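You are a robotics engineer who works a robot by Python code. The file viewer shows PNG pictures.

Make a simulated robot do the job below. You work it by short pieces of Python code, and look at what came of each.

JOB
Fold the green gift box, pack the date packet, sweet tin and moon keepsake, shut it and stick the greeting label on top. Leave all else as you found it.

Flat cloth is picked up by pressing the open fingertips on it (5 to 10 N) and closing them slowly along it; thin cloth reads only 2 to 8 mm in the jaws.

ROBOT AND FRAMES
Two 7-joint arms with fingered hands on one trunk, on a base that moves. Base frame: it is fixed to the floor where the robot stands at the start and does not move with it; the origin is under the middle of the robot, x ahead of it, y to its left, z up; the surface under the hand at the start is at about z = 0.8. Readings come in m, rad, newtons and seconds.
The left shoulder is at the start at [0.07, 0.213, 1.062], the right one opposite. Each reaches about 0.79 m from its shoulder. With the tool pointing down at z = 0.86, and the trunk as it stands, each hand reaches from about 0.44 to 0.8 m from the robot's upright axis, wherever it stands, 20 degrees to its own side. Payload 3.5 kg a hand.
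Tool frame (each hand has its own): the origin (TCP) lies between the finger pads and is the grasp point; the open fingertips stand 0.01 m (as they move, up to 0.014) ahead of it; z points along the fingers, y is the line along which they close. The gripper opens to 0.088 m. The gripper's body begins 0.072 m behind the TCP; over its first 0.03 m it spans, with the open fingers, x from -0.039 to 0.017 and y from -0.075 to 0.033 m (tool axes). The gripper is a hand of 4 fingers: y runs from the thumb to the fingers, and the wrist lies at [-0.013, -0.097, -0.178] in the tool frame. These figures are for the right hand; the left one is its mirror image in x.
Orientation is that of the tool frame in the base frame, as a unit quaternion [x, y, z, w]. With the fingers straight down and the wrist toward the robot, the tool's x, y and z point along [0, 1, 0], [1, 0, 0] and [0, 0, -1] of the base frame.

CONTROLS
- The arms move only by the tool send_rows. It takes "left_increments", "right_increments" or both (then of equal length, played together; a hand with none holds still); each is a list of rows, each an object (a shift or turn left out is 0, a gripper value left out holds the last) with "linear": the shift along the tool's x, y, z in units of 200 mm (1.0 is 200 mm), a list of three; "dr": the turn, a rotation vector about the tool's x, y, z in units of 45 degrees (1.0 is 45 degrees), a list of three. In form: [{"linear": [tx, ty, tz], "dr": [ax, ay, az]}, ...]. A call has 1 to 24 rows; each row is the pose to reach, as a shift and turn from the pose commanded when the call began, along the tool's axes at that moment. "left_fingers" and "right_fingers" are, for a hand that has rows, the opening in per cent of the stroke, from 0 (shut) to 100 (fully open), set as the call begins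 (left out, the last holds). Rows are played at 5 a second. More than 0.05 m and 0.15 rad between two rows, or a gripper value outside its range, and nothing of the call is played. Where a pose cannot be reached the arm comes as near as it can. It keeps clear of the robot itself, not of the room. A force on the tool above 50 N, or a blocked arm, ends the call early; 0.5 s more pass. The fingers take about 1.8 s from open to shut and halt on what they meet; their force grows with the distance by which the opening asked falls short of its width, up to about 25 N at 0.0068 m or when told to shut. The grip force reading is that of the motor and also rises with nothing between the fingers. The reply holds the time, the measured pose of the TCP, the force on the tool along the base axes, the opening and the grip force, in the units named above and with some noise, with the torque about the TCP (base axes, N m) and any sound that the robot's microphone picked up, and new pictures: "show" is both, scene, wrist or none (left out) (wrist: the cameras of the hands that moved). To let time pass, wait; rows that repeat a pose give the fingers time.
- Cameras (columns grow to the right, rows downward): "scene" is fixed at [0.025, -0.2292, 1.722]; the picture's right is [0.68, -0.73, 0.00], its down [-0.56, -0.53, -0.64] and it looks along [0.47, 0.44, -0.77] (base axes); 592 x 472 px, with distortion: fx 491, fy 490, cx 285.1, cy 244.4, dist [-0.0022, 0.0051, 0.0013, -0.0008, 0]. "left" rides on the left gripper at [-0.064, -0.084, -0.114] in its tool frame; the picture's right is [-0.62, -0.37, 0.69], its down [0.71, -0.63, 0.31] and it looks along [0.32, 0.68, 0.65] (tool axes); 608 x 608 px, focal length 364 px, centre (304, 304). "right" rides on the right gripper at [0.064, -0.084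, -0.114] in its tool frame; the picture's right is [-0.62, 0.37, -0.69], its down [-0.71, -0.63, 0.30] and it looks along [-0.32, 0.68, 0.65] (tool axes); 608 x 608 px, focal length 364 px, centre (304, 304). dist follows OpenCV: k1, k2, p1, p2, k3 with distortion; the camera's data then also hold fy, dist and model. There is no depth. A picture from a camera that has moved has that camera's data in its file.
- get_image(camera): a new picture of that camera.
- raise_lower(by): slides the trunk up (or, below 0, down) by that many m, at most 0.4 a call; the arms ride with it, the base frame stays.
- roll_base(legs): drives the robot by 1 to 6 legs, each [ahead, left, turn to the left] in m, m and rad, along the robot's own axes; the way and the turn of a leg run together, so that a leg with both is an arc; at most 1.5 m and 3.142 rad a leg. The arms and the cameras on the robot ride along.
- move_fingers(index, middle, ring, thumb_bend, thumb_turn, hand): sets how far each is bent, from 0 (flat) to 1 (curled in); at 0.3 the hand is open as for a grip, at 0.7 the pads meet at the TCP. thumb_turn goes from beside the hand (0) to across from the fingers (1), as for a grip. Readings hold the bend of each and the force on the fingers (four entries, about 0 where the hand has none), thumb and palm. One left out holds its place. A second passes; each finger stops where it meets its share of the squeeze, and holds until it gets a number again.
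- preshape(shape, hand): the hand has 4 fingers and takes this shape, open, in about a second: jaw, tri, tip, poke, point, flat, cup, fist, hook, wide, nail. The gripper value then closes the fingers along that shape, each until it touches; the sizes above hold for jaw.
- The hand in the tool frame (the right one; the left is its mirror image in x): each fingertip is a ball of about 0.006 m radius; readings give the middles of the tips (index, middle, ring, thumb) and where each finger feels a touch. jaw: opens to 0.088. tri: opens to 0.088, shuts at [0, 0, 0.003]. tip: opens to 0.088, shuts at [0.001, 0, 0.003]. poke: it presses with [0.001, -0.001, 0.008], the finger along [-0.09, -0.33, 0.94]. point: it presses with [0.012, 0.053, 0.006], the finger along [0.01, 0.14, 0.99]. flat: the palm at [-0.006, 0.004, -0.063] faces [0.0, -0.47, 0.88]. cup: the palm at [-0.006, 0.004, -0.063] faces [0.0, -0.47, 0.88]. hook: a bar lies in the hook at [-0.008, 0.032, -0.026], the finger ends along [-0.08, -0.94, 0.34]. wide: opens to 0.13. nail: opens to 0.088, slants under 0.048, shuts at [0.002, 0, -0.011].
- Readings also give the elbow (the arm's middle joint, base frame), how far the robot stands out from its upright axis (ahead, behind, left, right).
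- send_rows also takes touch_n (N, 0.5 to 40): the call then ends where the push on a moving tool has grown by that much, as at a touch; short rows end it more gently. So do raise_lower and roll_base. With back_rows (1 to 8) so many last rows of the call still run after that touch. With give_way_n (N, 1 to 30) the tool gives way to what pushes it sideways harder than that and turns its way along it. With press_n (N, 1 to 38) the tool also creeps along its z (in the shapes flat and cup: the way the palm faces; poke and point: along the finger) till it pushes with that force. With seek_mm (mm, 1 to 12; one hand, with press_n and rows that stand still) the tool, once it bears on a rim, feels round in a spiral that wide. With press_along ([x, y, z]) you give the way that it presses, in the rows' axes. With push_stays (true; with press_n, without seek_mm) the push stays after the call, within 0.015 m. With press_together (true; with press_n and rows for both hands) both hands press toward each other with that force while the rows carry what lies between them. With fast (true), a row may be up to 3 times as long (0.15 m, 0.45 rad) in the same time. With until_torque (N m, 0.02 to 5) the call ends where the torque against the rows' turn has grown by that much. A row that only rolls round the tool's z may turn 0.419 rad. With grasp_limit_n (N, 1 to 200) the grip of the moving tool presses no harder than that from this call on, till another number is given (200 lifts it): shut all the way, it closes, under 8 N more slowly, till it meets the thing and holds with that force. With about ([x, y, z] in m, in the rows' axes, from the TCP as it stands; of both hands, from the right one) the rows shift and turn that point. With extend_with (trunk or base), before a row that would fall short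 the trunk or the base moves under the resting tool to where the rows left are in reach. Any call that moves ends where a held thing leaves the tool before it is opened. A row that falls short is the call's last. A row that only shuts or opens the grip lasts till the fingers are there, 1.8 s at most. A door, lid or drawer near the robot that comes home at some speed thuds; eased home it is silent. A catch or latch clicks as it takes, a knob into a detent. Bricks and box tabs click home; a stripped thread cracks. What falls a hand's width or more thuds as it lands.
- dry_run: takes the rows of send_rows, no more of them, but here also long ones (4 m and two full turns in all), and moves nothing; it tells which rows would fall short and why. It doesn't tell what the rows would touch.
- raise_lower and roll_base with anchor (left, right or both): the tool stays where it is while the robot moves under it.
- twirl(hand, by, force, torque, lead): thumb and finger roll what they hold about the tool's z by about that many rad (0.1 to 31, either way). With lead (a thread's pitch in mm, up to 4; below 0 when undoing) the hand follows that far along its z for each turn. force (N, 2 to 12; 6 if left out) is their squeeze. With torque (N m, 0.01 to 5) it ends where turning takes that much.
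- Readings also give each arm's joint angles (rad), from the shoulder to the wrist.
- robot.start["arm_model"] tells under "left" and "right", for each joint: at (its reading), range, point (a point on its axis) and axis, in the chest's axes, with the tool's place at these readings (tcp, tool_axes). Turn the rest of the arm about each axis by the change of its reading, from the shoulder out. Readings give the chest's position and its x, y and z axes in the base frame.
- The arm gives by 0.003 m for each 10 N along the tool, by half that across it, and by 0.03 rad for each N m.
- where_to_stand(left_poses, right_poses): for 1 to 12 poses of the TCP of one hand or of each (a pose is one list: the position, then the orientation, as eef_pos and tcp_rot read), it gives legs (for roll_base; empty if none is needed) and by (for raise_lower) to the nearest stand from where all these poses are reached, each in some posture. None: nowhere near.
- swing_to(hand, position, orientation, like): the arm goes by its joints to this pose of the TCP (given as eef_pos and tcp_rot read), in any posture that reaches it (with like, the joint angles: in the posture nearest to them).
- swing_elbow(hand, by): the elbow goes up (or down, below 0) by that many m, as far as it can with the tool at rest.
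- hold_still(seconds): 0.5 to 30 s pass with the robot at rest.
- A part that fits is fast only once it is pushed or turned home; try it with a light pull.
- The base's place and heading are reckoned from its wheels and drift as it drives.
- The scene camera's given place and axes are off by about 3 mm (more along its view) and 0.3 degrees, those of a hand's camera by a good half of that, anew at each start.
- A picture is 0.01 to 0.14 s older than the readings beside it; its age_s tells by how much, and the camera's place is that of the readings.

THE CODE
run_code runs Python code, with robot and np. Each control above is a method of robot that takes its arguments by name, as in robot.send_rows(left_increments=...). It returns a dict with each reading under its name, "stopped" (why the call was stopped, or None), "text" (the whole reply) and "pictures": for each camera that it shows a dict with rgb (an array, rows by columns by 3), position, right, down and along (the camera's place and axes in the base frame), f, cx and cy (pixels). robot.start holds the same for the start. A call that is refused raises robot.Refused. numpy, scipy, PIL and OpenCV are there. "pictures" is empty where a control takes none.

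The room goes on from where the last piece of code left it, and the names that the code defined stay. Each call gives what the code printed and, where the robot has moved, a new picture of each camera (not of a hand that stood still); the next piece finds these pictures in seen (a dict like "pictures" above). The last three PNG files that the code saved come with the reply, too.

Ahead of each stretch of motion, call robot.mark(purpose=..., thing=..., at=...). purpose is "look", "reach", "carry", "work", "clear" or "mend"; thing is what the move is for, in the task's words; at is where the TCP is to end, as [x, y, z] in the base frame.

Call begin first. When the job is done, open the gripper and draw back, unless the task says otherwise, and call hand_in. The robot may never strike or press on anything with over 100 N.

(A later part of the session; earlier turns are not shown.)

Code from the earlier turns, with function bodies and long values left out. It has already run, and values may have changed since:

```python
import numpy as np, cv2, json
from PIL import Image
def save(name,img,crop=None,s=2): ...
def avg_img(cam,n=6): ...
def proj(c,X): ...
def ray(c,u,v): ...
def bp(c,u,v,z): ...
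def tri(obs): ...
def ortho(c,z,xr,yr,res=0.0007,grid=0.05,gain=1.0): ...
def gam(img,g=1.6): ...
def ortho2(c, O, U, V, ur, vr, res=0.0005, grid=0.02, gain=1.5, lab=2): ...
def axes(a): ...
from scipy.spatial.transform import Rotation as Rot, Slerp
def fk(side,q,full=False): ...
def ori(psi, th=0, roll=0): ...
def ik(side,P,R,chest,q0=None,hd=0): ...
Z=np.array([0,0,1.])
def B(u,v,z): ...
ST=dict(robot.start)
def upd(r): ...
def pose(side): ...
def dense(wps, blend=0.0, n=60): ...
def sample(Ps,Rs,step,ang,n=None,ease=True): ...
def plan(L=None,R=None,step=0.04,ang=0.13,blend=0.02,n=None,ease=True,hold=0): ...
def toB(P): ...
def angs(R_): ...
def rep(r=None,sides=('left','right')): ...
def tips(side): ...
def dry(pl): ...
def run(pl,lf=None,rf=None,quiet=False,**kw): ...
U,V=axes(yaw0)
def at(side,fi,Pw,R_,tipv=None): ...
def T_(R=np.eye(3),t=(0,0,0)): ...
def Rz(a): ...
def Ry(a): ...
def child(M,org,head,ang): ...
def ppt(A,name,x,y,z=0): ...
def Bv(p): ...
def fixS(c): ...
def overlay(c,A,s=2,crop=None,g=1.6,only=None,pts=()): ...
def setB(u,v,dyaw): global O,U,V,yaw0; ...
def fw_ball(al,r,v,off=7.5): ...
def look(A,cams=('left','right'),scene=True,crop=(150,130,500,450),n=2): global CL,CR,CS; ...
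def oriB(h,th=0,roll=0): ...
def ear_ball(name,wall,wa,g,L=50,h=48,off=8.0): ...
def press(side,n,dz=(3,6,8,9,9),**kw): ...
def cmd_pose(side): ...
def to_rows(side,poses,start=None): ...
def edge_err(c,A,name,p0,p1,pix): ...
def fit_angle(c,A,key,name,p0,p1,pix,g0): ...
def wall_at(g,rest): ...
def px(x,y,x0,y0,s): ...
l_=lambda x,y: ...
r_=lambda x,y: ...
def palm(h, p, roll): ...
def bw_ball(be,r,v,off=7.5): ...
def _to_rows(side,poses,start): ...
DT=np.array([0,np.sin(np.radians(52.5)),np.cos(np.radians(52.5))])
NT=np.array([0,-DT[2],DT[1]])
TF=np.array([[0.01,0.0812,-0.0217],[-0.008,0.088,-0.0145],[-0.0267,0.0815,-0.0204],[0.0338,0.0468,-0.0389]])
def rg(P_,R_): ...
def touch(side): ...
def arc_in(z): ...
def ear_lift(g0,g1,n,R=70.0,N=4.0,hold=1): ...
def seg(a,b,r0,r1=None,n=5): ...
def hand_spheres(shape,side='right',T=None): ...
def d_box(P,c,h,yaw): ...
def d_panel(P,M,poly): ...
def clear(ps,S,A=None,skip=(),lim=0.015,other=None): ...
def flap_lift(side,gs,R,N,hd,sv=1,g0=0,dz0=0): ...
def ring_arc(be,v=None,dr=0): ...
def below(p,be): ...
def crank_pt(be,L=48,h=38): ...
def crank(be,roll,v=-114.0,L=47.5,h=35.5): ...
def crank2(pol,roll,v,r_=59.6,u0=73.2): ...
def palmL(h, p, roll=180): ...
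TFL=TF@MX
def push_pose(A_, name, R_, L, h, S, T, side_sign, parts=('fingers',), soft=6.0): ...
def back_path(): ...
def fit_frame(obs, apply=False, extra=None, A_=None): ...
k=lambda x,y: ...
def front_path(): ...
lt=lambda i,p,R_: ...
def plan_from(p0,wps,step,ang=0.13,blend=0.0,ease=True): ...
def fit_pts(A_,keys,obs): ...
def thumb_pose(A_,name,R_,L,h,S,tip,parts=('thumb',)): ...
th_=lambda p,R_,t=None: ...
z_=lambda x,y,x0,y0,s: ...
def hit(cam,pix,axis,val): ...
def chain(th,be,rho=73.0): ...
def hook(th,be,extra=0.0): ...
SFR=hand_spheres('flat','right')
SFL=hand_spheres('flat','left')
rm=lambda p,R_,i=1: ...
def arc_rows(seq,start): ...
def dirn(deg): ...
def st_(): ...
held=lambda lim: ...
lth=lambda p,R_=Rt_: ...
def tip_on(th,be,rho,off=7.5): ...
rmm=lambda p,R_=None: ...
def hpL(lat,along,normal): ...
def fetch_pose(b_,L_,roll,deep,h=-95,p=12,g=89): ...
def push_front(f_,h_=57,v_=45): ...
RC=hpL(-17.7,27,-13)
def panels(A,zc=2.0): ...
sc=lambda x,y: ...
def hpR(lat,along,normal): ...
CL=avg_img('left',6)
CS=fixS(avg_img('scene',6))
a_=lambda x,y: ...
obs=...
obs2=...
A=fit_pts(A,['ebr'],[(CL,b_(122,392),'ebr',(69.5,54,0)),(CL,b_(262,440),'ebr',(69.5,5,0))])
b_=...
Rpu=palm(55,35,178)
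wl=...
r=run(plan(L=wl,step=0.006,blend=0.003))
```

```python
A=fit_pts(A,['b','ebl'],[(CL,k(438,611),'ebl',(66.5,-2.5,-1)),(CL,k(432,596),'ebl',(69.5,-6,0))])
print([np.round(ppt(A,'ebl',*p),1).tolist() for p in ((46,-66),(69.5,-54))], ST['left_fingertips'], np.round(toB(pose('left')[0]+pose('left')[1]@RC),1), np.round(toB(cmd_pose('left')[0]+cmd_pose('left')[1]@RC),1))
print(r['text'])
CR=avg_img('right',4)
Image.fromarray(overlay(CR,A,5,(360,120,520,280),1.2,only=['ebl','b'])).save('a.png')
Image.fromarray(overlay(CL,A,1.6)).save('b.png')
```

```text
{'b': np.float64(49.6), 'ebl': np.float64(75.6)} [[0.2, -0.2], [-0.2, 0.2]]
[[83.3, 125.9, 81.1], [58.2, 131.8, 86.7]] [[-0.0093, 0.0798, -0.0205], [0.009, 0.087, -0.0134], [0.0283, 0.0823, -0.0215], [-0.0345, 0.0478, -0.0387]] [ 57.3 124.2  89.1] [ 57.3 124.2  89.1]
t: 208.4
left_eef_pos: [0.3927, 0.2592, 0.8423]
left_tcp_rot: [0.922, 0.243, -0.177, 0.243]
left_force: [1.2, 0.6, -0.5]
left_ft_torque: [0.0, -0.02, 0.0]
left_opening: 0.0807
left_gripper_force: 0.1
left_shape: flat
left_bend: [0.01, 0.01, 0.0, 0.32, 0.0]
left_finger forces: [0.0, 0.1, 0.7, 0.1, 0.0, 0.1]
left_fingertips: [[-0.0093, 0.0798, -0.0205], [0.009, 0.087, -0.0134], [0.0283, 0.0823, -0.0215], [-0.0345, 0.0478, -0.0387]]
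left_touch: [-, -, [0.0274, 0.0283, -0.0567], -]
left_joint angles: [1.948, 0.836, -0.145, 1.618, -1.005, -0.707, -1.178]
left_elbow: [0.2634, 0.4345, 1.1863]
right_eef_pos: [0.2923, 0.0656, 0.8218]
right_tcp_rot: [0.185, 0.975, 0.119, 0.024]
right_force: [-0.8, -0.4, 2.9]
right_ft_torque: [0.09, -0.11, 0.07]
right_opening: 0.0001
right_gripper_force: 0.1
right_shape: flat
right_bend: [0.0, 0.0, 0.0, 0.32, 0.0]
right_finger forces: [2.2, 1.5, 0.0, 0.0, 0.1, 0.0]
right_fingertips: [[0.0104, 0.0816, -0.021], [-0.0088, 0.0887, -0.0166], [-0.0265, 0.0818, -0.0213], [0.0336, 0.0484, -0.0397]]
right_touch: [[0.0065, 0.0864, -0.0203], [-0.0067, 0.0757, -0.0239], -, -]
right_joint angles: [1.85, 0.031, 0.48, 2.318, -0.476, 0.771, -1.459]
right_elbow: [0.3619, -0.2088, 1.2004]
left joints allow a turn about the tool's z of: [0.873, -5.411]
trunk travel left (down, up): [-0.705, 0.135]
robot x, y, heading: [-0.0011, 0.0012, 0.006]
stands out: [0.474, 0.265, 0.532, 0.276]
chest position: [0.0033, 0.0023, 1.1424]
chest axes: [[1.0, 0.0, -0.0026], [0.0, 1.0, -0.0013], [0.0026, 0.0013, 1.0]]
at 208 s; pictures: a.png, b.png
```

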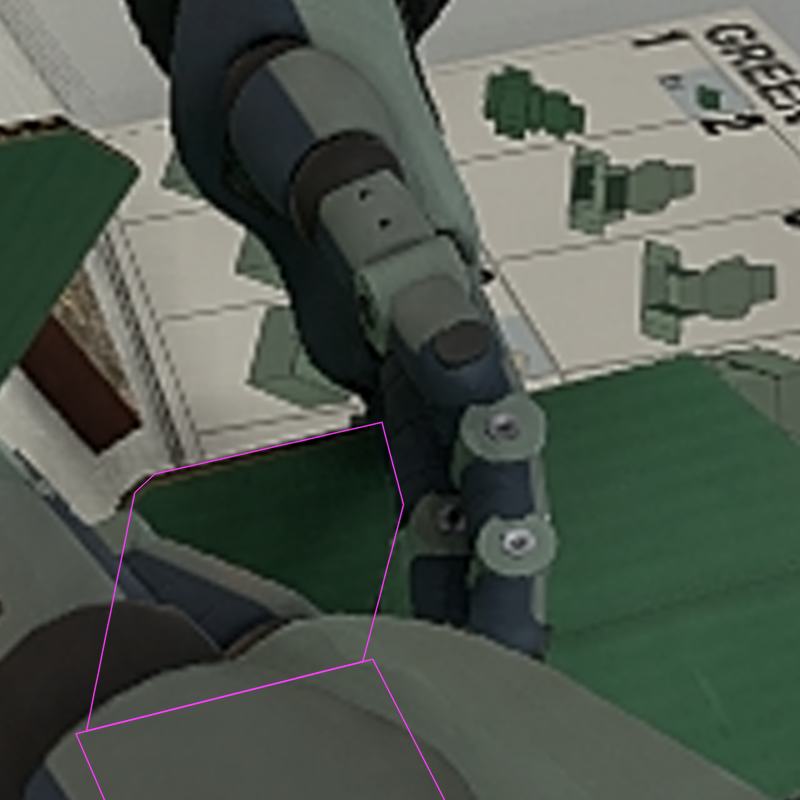

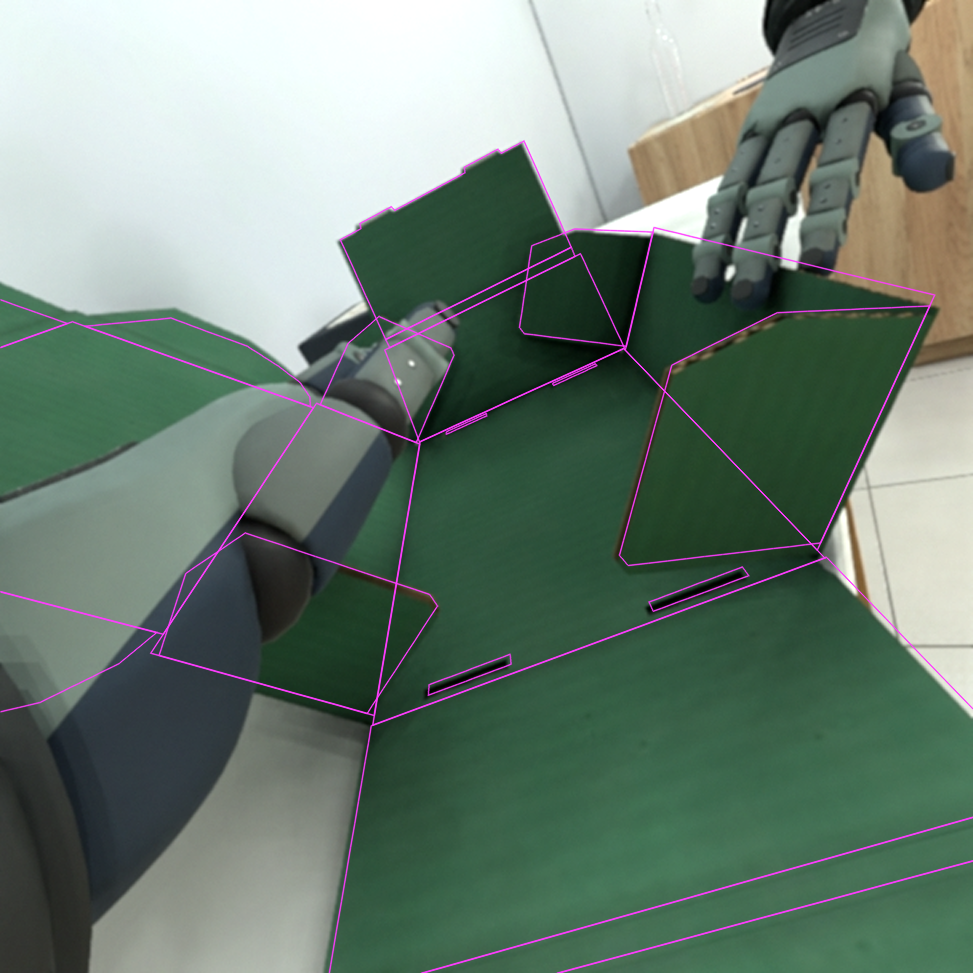

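```python
RC2=np.array([0.025,0.004,-0.063])+DT*0.032+NT*-0.0173
def fetch2(b_,L_,roll,deep,g=77,h=-95,p=12):
    R_=palmL(h,p,roll); A_={'b':b_,'ebl':g}
    if L_<=46: hh=70-4*L_/46; nn=(0.087,0.996)
    else: hh=66-(L_-46)*12/23.5; nn=(0.455,0.891)
    c=ppt(A_,'ebl',L_,-hh); n=ppt(A_,'ebl',L_+nn[0],-(hh+nn[1]))-c
    return (Bv(c+n*(7.5-deep))-R_@RC2,R_)
def flat_spheres(side):
    S=hand_spheres('flat',side); m=np.array([1 if side=='right' else -1,1,1]); out=[]
    for i,x in enumerate((8,-9,-25)):
        kn=np.array([x,4,-63.])+DT*16+NT*-17; t=TF[i]*1000; mid=(kn+t)/2+NT*-3
        out+=seg(kn,mid,7.5,7.3,6)+seg(mid,t,7,6.3,6)
    S['fingers']=(np.array([p*m for p,_ in out])/1000,np.array([r for _,r in out])/1000); return S
SFL=flat_spheres('left'); SFR=flat_spheres('right')
Pn,Rn=pose('left'); print('now',np.round(toB(Pn+Rn@RC2),1))
seq=[(41,44,147,-7),(41,44,147,0),(43,44,147,2.5),(50,43.5,148,3),(57,43,150,3),(64,43,152,3),(72,42.5,155,3),(80,42,158,3),(88,42,161,3),(88,42,169,3)]
for b_,L_,ro,de in seq:
    P=fetch2(b_,L_,ro,de); f_=np.interp(b_,[64,84],[58,87])
    print(b_,np.round(toB(P[0]),1),'ring',np.round(toB(P[0]+P[1]@RC2),1),'thumb',np.round(toB(P[0]+P[1]@TFL[3]),1),clear([P],SFL,{**A,'b':b_,'f':f_,'ebl':77},other=(SFR,push_front(f_))))
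```

```text
now [ 57.2 118.3  92.5]
41 [ 48.2 136.   43.6] ring [106.4 124.7  88.2] thumb [ 49.8 108.4 107.5] {'body/ebl': (11, 0), 'fingers/ebl': (7, 0)}
41 [ 43.4 135.9  38.6] ring [101.5 124.5  83.2] thumb [ 44.9 108.3 102.5] {'body/ebl': (6, 0), 'fingers/ebl': (1, 0)}
43 [ 38.8 135.8  37.7] ring [ 97.  124.5  82.2] thumb [ 40.4 108.3 101.6] {'body/ebl': (5, 0), 'fingers/ebl': (-2, 0)}
50 [ 29.8 135.8  38.1] ring [ 87.2 124.4  83.6] thumb [ 30.2 108.4 102.1] {'body/ebl': (6, 0), 'fingers/ebl': (-2, 0)}
57 [ 21.9 136.   36.9] ring [ 77.6 124.3  84.4] thumb [ 19.9 108.7 100.9] {'body/ebl': (7, 0), 'fingers/ebl': (-2, 0)}
64 [ 13.5 136.3  34.7] ring [ 67.5 124.3  84.1] thumb [  9.2 109.2  98.7] {'body/ebl': (8, 0), 'fingers/ebl': (-2, 0)}
72 [  5.4 136.5  30.1] ring [ 56.6 124.1  82.2] thumb [ -2.5 109.8  93.9] {'body/ebl': (8, 0), 'fingers/ebl': (-2, 0)}
80 [ -2.3 136.7  24.2] ring [ 46.1 124.   78.9] thumb [-13.7 110.4  87.6] {'body/ebl': (8, 0), 'fingers/ebl': (-2, 0)}
88 [ -9.7 136.9  17.1] ring [ 35.7 124.   74.2] thumb [-24.6 111.   79.9] {'body/ebl': (8, 0), 'fingers/ebl': (-2, 0), 'thumb/efl': (7, 0)}
88 [ -1.1 137.4  11.3] ring [ 35.7 124.   74.2] thumb [-25.2 112.8  71.8] {'body/ebl': (8, 0), 'fingers/ebl': (-2, 0), 'thumb/efl': (0, 0)}
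at 208 s; pictures: none, as the robot has not moved
```

```python
Rr=palmL(-95,12,148); rc=lambda p,R_:(B(*p)-R_@RC2,R_)
wl=[rc((62,121,98),Rr),rc((74,123,101),Rr),rc((95,124.5,95),palmL(-95,12,147)),rc((105,124.6,86.5),palmL(-95,12,147))]+[fetch2(*s) for s in seq[1:6]]
robot.mark(purpose='mend',thing='green gift box back wall',at=wl[-1][0].tolist())
pl=plan(L=wl[:5],step=0.014,blend=0.004,ease=False); pl2=plan_from(wl[4],wl[5:],0.006,blend=0.003,ease=False)
pl['left']=pl['left']+pl2; print(len(pl['left']))
r=run(pl)
print(touch('left'),np.round([np.dot(ST['left_force'],a) for a in (U,V,Z)],1)); st_()
A['b']=63; look(A,('left',))
```

```text
11
t=211.1 stopped: None
   | left joints allow a turn about the tool's z of: [0.698, -5.411]
  left B [ 16.1 136.4  35.7] ang [-66.   21.2 -27.1] F [0.6, -0.3, 3.2] open 0.0807 ff [0.0, 0.0, 3.9, 0.1, 0.1, 0.0] q [ 1.88  0.86 -0.08  1.52 -1.02 -0.75 -1.12]
[None, None, [68.8, 123.1, 79.8], None] [ 0.4 -0.5  3.2]
   tip [-99.5  44.4  59.9] [[-112.7, 50.6, 61.7], [-110.6, 34.2, 63.7], None] F(u,v,z) [-1.1  0.5  2.8]
at 211 s; pictures: scene, right, left, a.png, b.png
```

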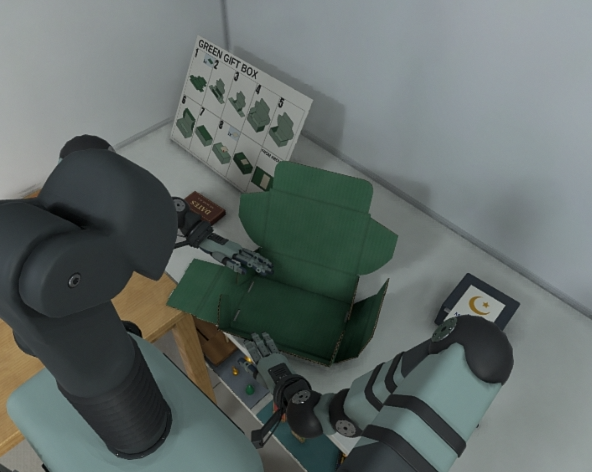

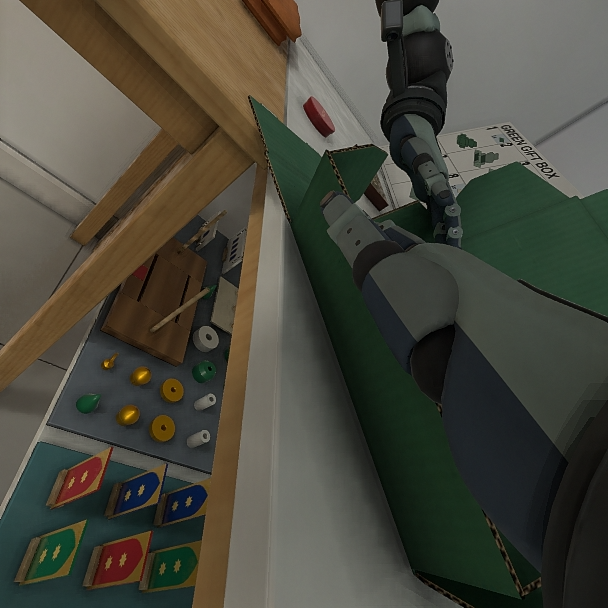

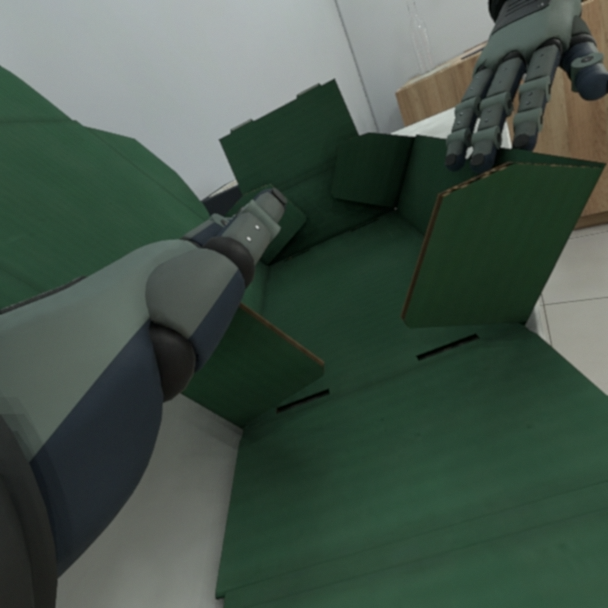

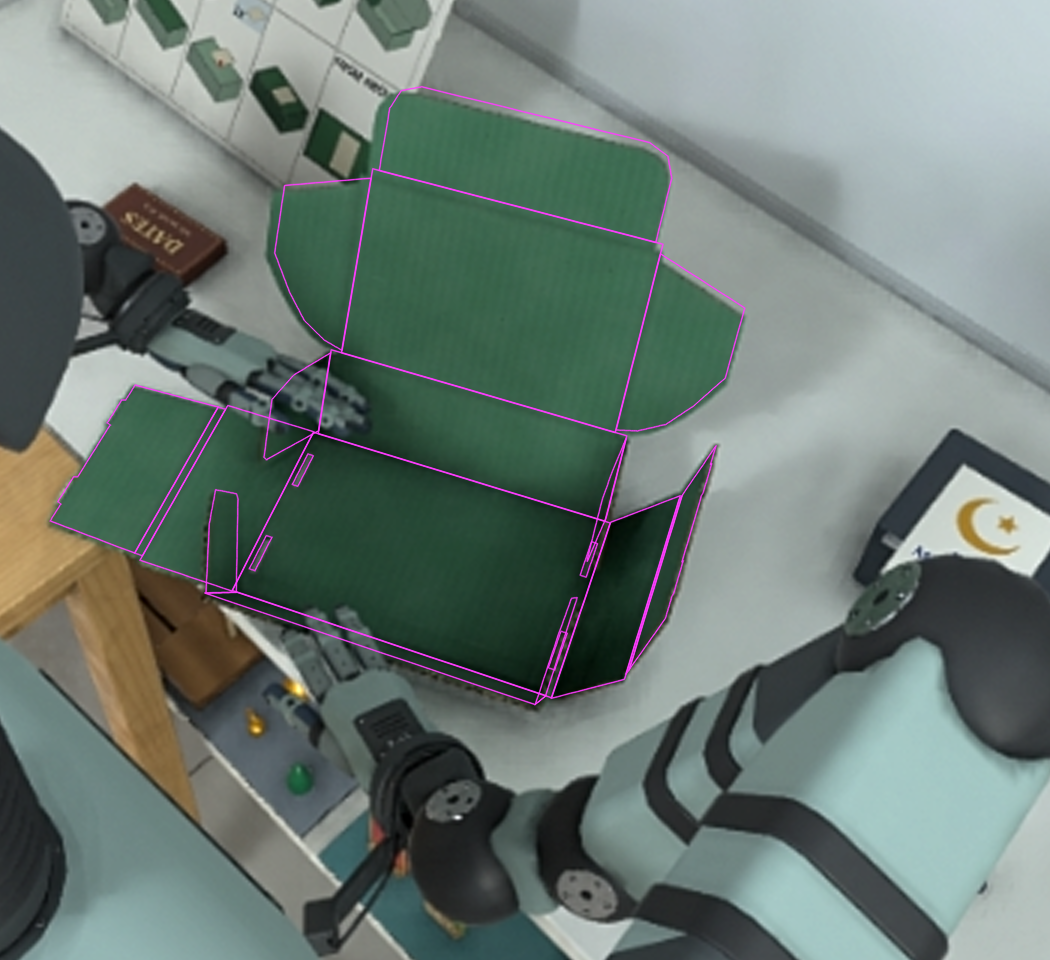

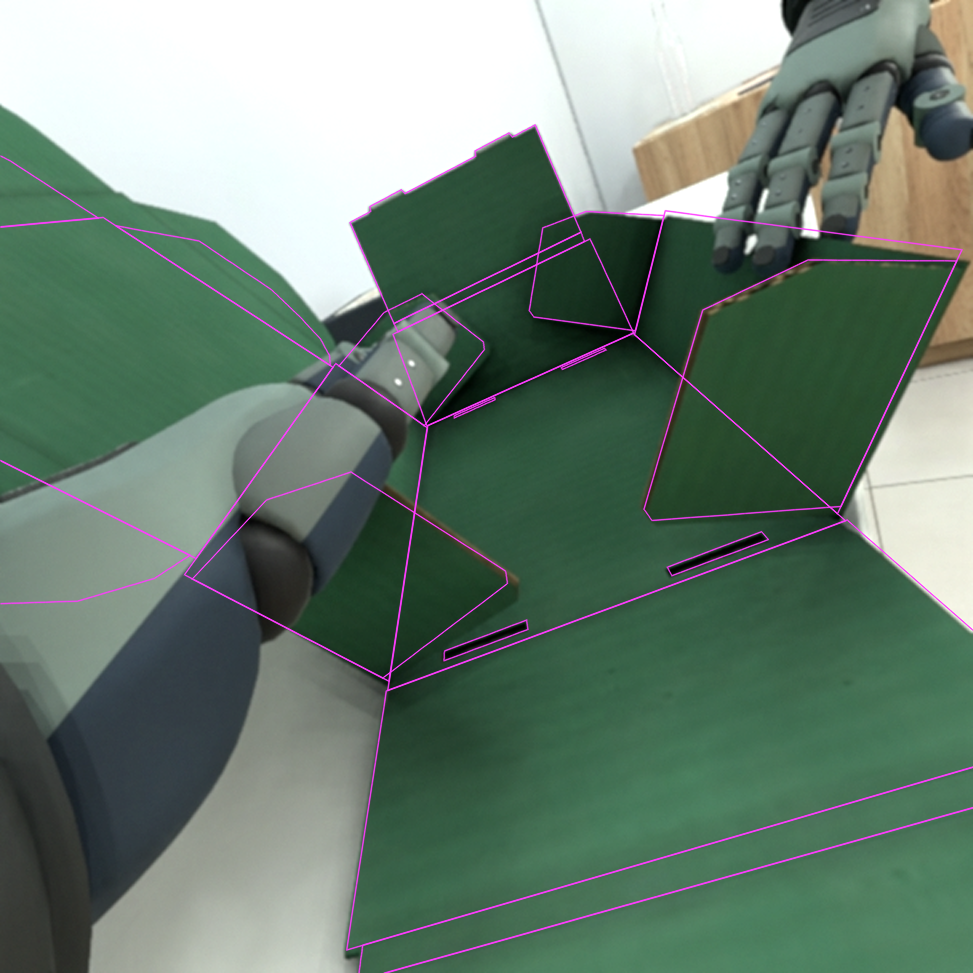

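```python
A=fit_pts(A,['b','ebl'],[(CL,k(518,598),'ebl',(66.5,-2.5,-1)),(CL,k(516,579),'ebl',(69.5,-6,0))]); A['lid']=0
M=panels(A)['ebl'][0]; print('contact in ear',np.round(np.linalg.inv(M)@np.r_[touch('left')[2],1],1), ST['left_touch'])
Pn,Rn=pose('left'); print('ring',np.round(toB(Pn+Rn@RC2),1), np.round(toB(cmd_pose('left')[0]+cmd_pose('left')[1]@RC2),1))
for f_ in (58,65,75,87):
    P=push_front(f_); print(f_,np.round(toB(P[0]),1),[np.round(toB(P[0]+P[1]@t),1).tolist() for t in TF],clear([P],SFR,{**A,'f':f_}))
```

```text
{'b': np.float64(65.8), 'ebl': np.float64(74.8)} [[-0.0, -0.6], [0.0, 0.6]]
contact in ear [ 38.1 -68.6   1.4   1. ] [None, None, [0.0266, 0.039, -0.0517], None]
ring [ 69.8 124.5  85.3] [ 69.6 124.4  84.5]
58 [-180.5   -3.9   23.4] [[-140.7, 66.3, 48.8], [-122.1, 61.6, 41.4], [-110.9, 45.0, 46.5], [-180.2, 51.7, 65.2]] {'fingers/f': (-1, 0)}
65 [-174.8   -3.9   27.5] [[-135.0, 66.3, 52.9], [-116.4, 61.6, 45.5], [-105.2, 45.0, 50.6], [-174.5, 51.7, 69.3]] {'fingers/f': (0, 0)}
75 [-165.9   -3.9   32. ] [[-126.1, 66.3, 57.5], [-107.5, 61.6, 50.1], [-96.3, 45.0, 55.2], [-165.6, 51.7, 73.9]] {'fingers/f': (0, 0)}
87 [-154.3   -3.9   35.4] [[-114.5, 66.3, 60.9], [-96.0, 61.6, 53.5], [-84.7, 45.0, 58.5], [-154.1, 51.7, 77.2]] {'fingers/f': (0, 0)}
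at 211 s; pictures: none, as the robot has not moved
```

```python
robot.mark(purpose='reach',thing='green gift box front ear',at=pose('left')[0].tolist())
r=upd(robot.move_fingers(thumb_bend=0.12,hand='left')); rep(r,('left',)); print(ST['left_fingertips'],ST['left_bend'],touch('left'))
t=np.array(ST['left_fingertips'][3])-np.array([0.009,0.004,-0.063]); print('thumb lat,along,normal',-t[0]*1000,t@DT*1000,t@NT*1000)
look(A,('left','right'),scene=False)
```

```text
t=212.5 stopped: None
  left B [ 15.1 136.6  35.2] ang [-66.3  21.3 -26.8] F [0.8, 0.5, 5.3] open 0.1123 ff [0.1, 0.1, 4.9, 0.0, 0.1, 0.0] q [ 1.88  0.86 -0.08  1.52 -1.03 -0.75 -1.13]
[[-0.0093, 0.0798, -0.0205], [0.0092, 0.0872, -0.0146], [0.0268, 0.082, -0.0204], [-0.0885, -0.0108, -0.0608]] [0.01, 0.0, 0.0, 0.33, 0.03] [None, None, [67.2, 125.1, 77.9], None]
thumb lat,along,normal 97.49999999999999 -10.402354292491095 10.755046497969785
at 212 s; pictures: scene, right, left, a.png, b.png
```

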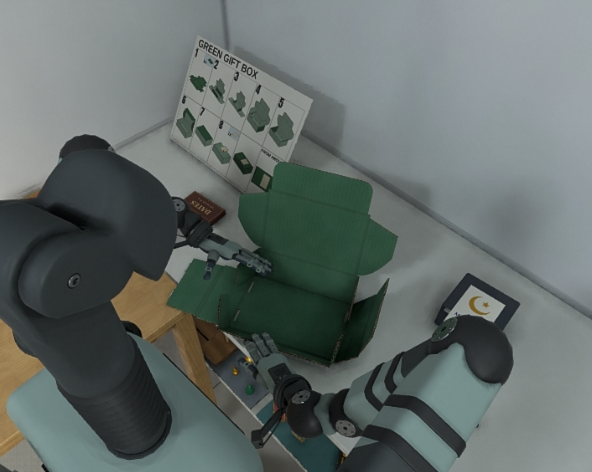

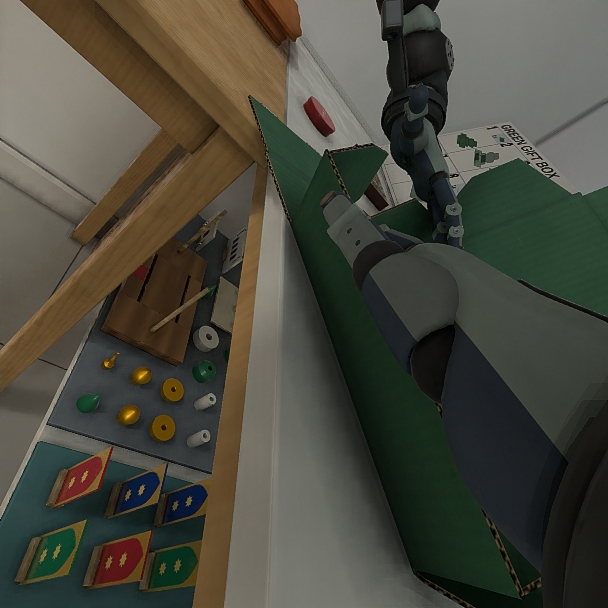

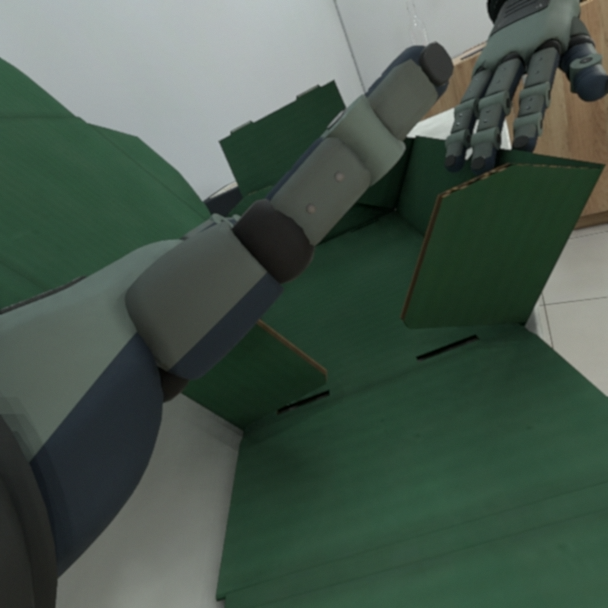

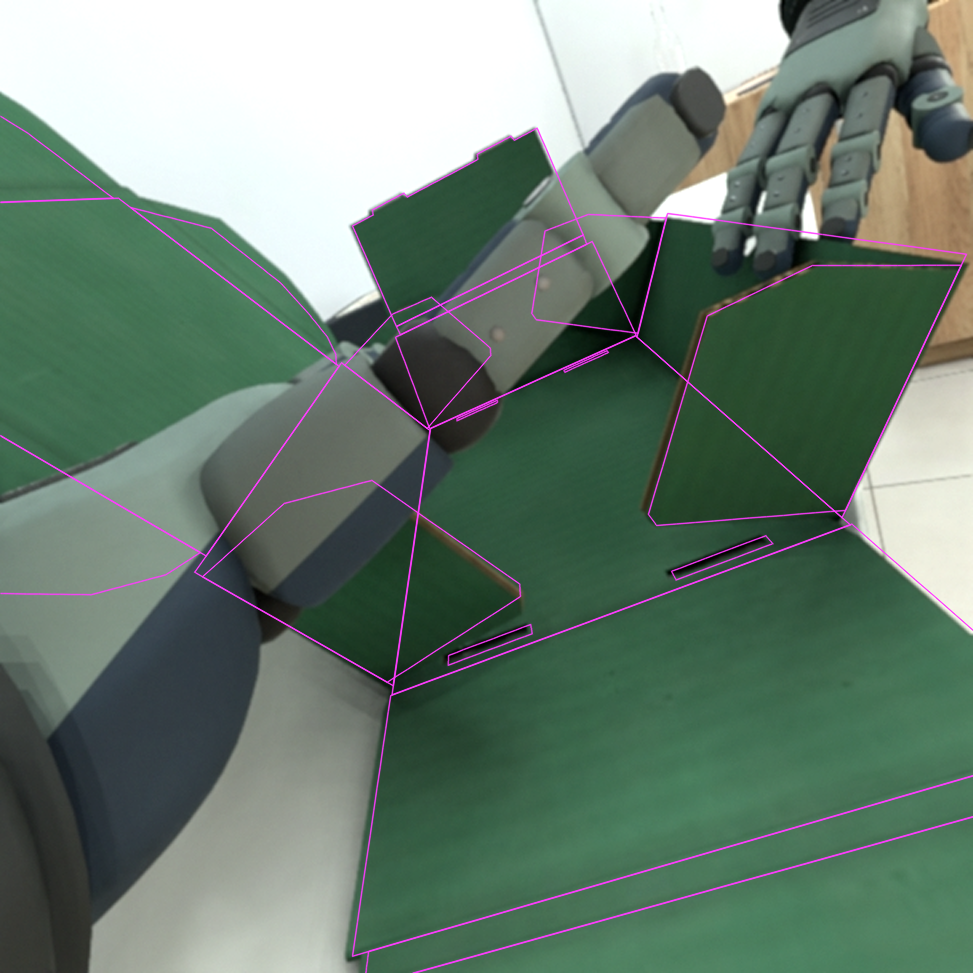

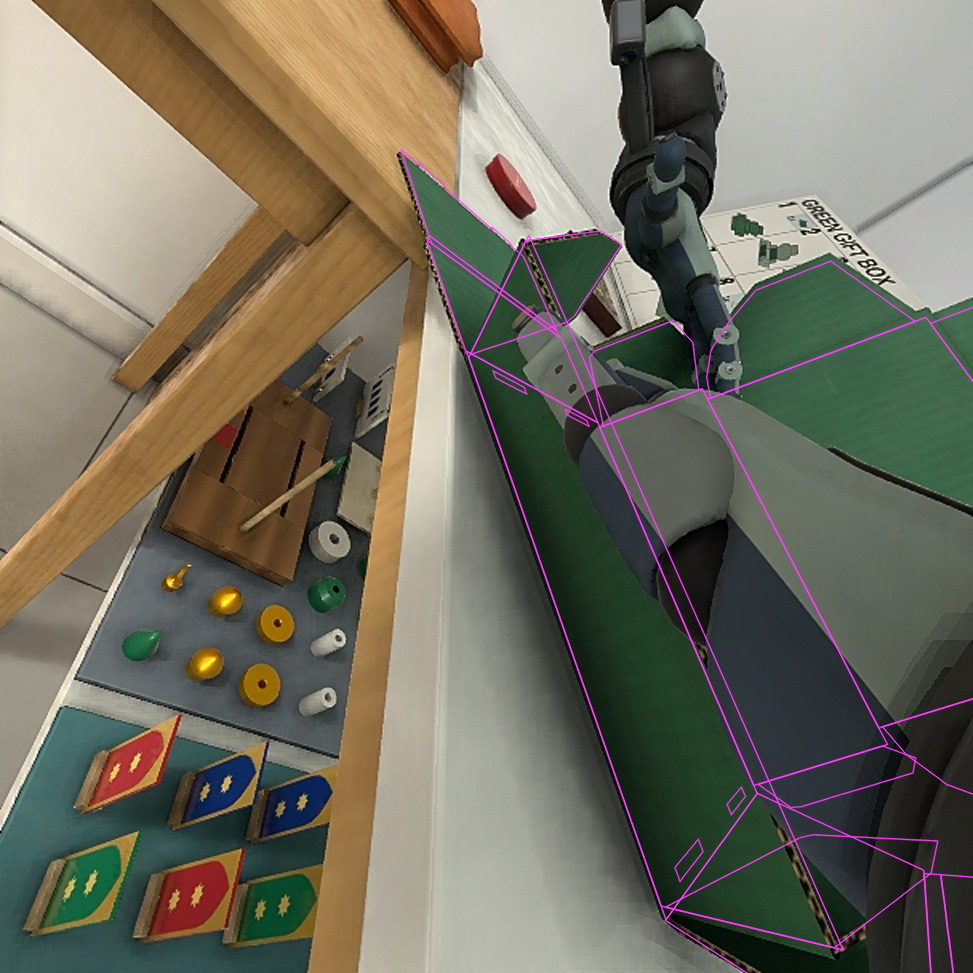

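```python
r=robot.get_image(camera='left'); print(r['text'])
print(robot.start.keys()); print(robot.start['left_bend'], robot.start['left_fingertips'], robot.start['left_shape'])
```

```text
taken
dict_keys(['stopped', 'text', 't', 'left_eef_pos', 'left_tcp_rot', 'left_force', 'left_ft_torque', 'left_opening', 'left_gripper_force', 'left_shape', 'left_bend', 'left_finger forces', 'left_fingertips', 'left_joint angles', 'left_elbow', 'right_eef_pos', 'right_tcp_rot', 'right_force', 'right_ft_torque', 'right_opening', 'right_gripper_force', 'right_shape', 'right_bend', 'right_finger forces', 'right_fingertips', 'right_joint angles', 'right_elbow', 'trunk travel left (down, up)', 'robot x, y, heading', 'stands out', 'chest position', 'chest axes', 'pictures', 'arm_model'])
[0.3, 0.3, 0.3, 0.3, 0.97] [[-0.0057, 0.0487, 0.0023], [0.0089, 0.0498, 0.0031], [0.0227, 0.0498, -0.0007], [0.0008, -0.0501, 0.0014]] jaw
at 212 s; pictures: none, as the robot has not moved
```

```python
robot.mark(purpose='mend',thing='green gift box front ear',at=pose('left')[0].tolist())
r=upd(robot.move_fingers(thumb_bend=0.78,hand='left')); rep(r,('left',)); print(ST['left_fingertips'],ST['left_bend'],touch('left'))
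t=np.array(ST['left_fingertips'][3])-np.array([0.009,0.004,-0.063]); print('thumb lat,along,normal',-t[0]*1000,t@DT*1000,t@NT*1000)
look(A,('left','right'),scene=True)
```

```text
t=213.8 stopped: None
  left B [ 15.2 136.6  35.1] ang [-66.3  21.3 -26.8] F [-0.1, 0.7, 5.6] open 0.0703 ff [0.0, 0.1, 5.0, 0.0, 0.0, 0.1] q [ 1.88  0.86 -0.08  1.53 -1.03 -0.75 -1.13]
[[-0.0093, 0.0798, -0.0205], [0.0092, 0.0872, -0.0146], [0.0268, 0.082, -0.0204], [-0.0667, 0.0228, -0.0475]] [0.01, 0.0, 0.0, 0.84, 0.17] [None, None, [67.5, 124.7, 77.9], None]
thumb lat,along,normal 75.69999999999999 24.35084494711039 0.8522619091501961
at 214 s; pictures: scene, left, a.png, b.png, c.png
```

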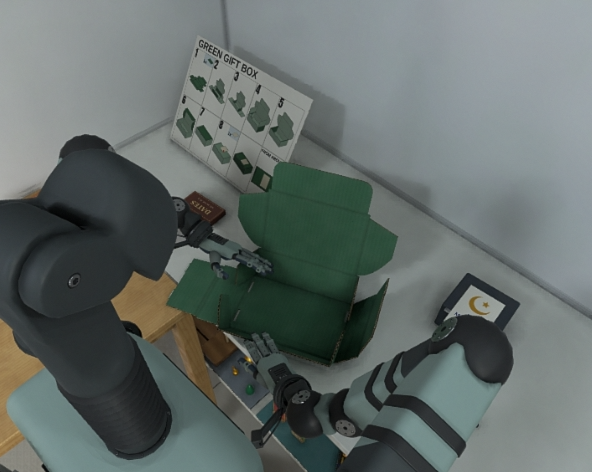

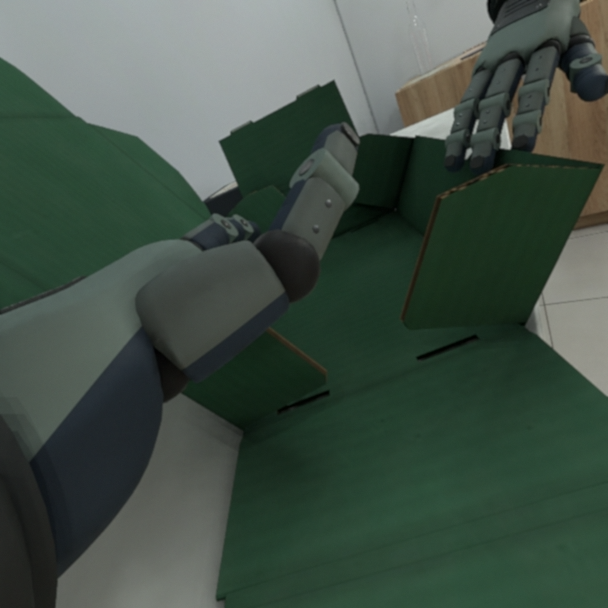

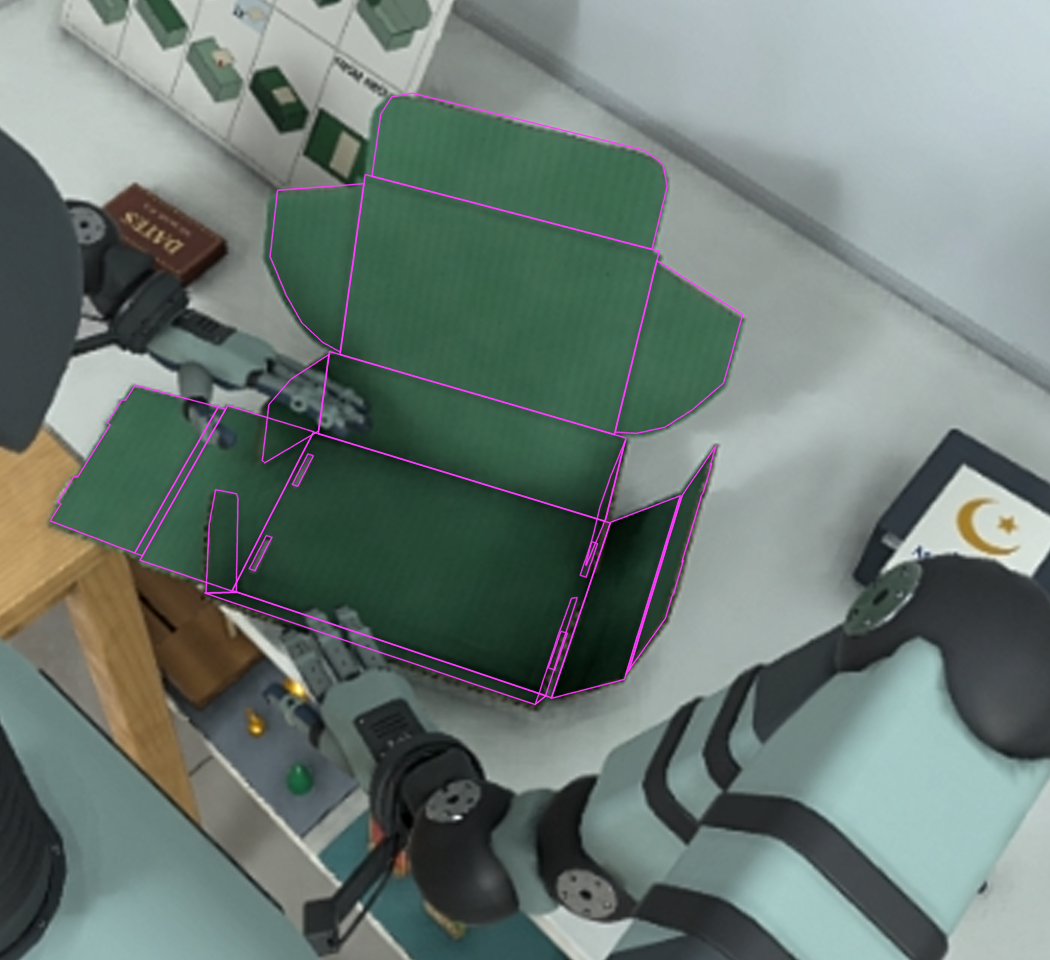

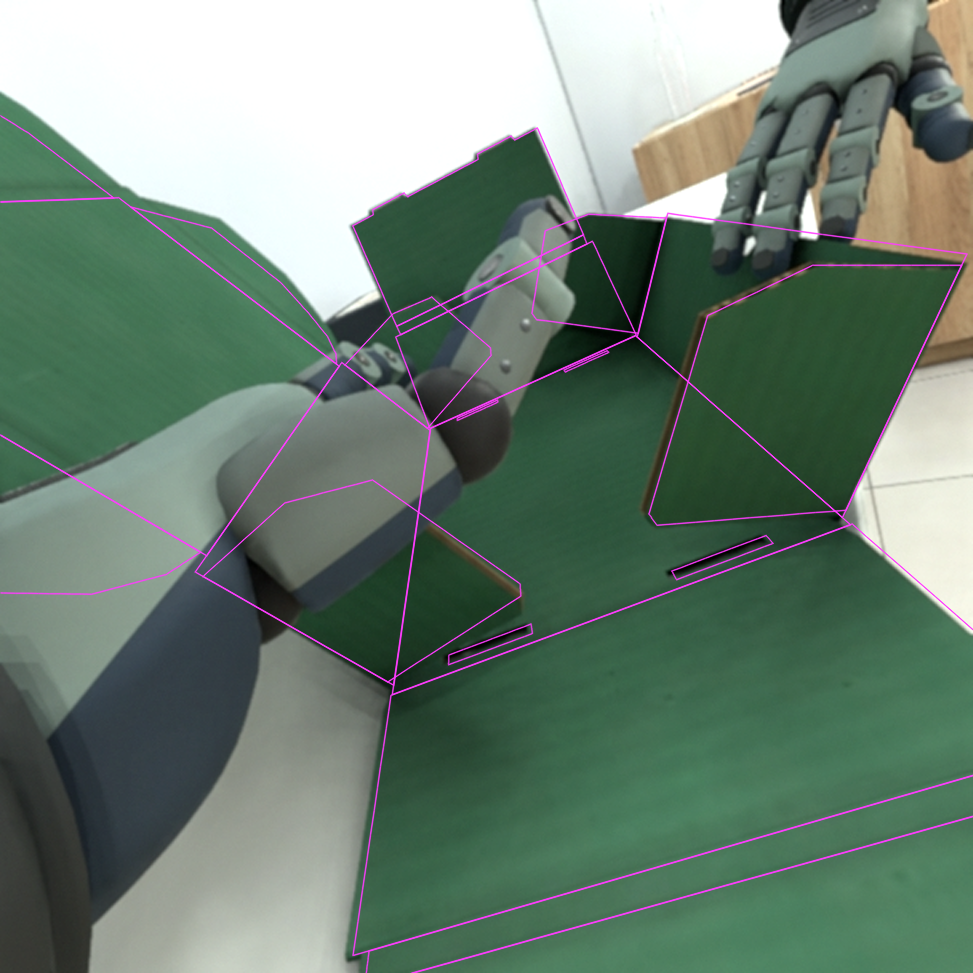

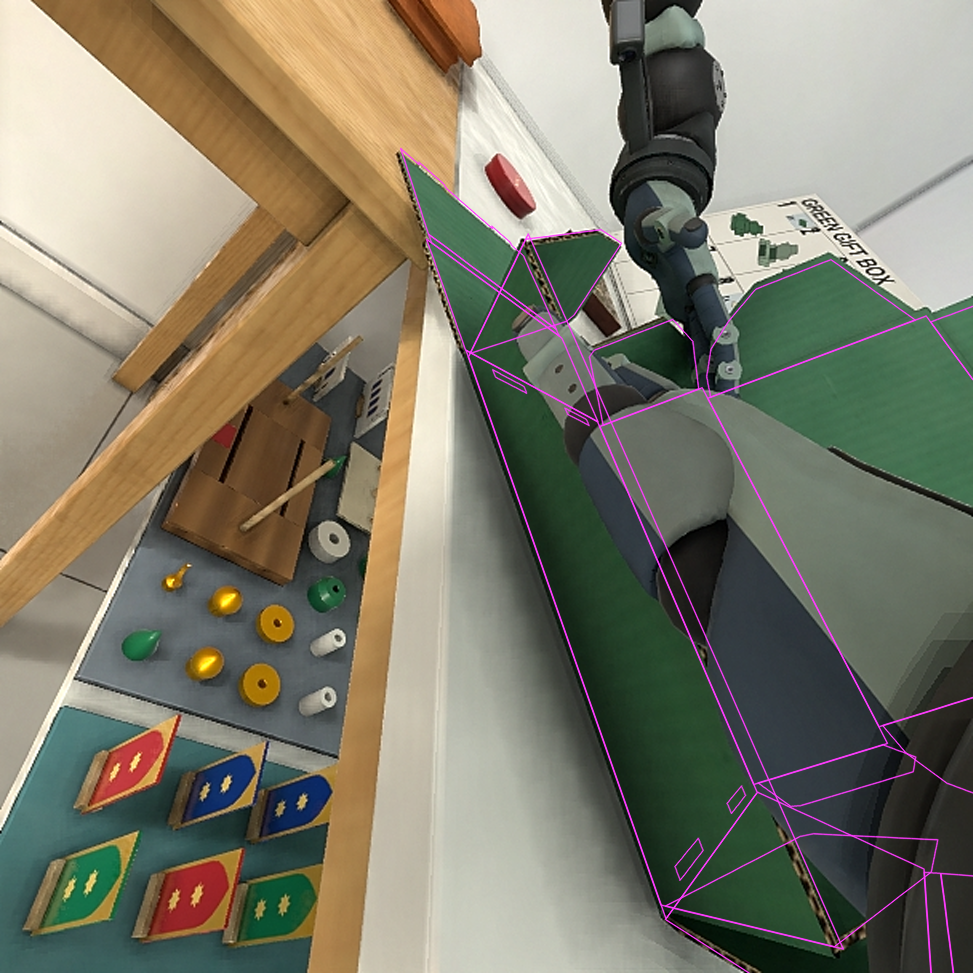

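```python
r=upd(robot.move_fingers(thumb_bend=1.0,hand='left')); rep(r,('left',)); print(ST['left_fingertips'],ST['left_bend'],touch('left'))
t=np.array(ST['left_fingertips'][3])-np.array([0.009,0.004,-0.063]); print('thumb lat,along,normal',-t[0]*1000,t@DT*1000,t@NT*1000)
CL=avg_img('left',2); CR=avg_img('right',2); CS=fixS(avg_img('scene',3))
Image.fromarray(overlay(CL,A,1.6,pts=tips('left'))).save('a.png'); Image.fromarray(overlay(CR,A,5,(340,60,520,280),1.4,only=['ebl','b'],pts=tips('left'))).save('b.png')
Image.fromarray(overlay(CS,A,6,(170,210,310,350),1.6,only=['ebl','efl'],pts=tips('left'))).save('c.png')
```

```text
t=215.0 stopped: None
  left B [ 15.1 136.6  35.1] ang [-66.3  21.3 -26.8] F [0.3, 1.1, 5.6] open 0.0403 ff [0.0, 0.1, 5.0, 0.1, 0.0, 0.0] q [ 1.88  0.86 -0.08  1.53 -1.03 -0.75 -1.13]
[[-0.0093, 0.0798, -0.0205], [0.0087, 0.0879, -0.0138], [0.0268, 0.082, -0.0204], [-0.0327, 0.0375, -0.0449]] [0.01, 0.0, 0.0, 1.0, 0.0] [None, None, [67.7, 124.5, 78.1], None]
thumb lat,along,normal 41.7 37.59591876481422 -6.033812412520788
at 215 s; pictures: scene, left, a.png, b.png, c.png
```

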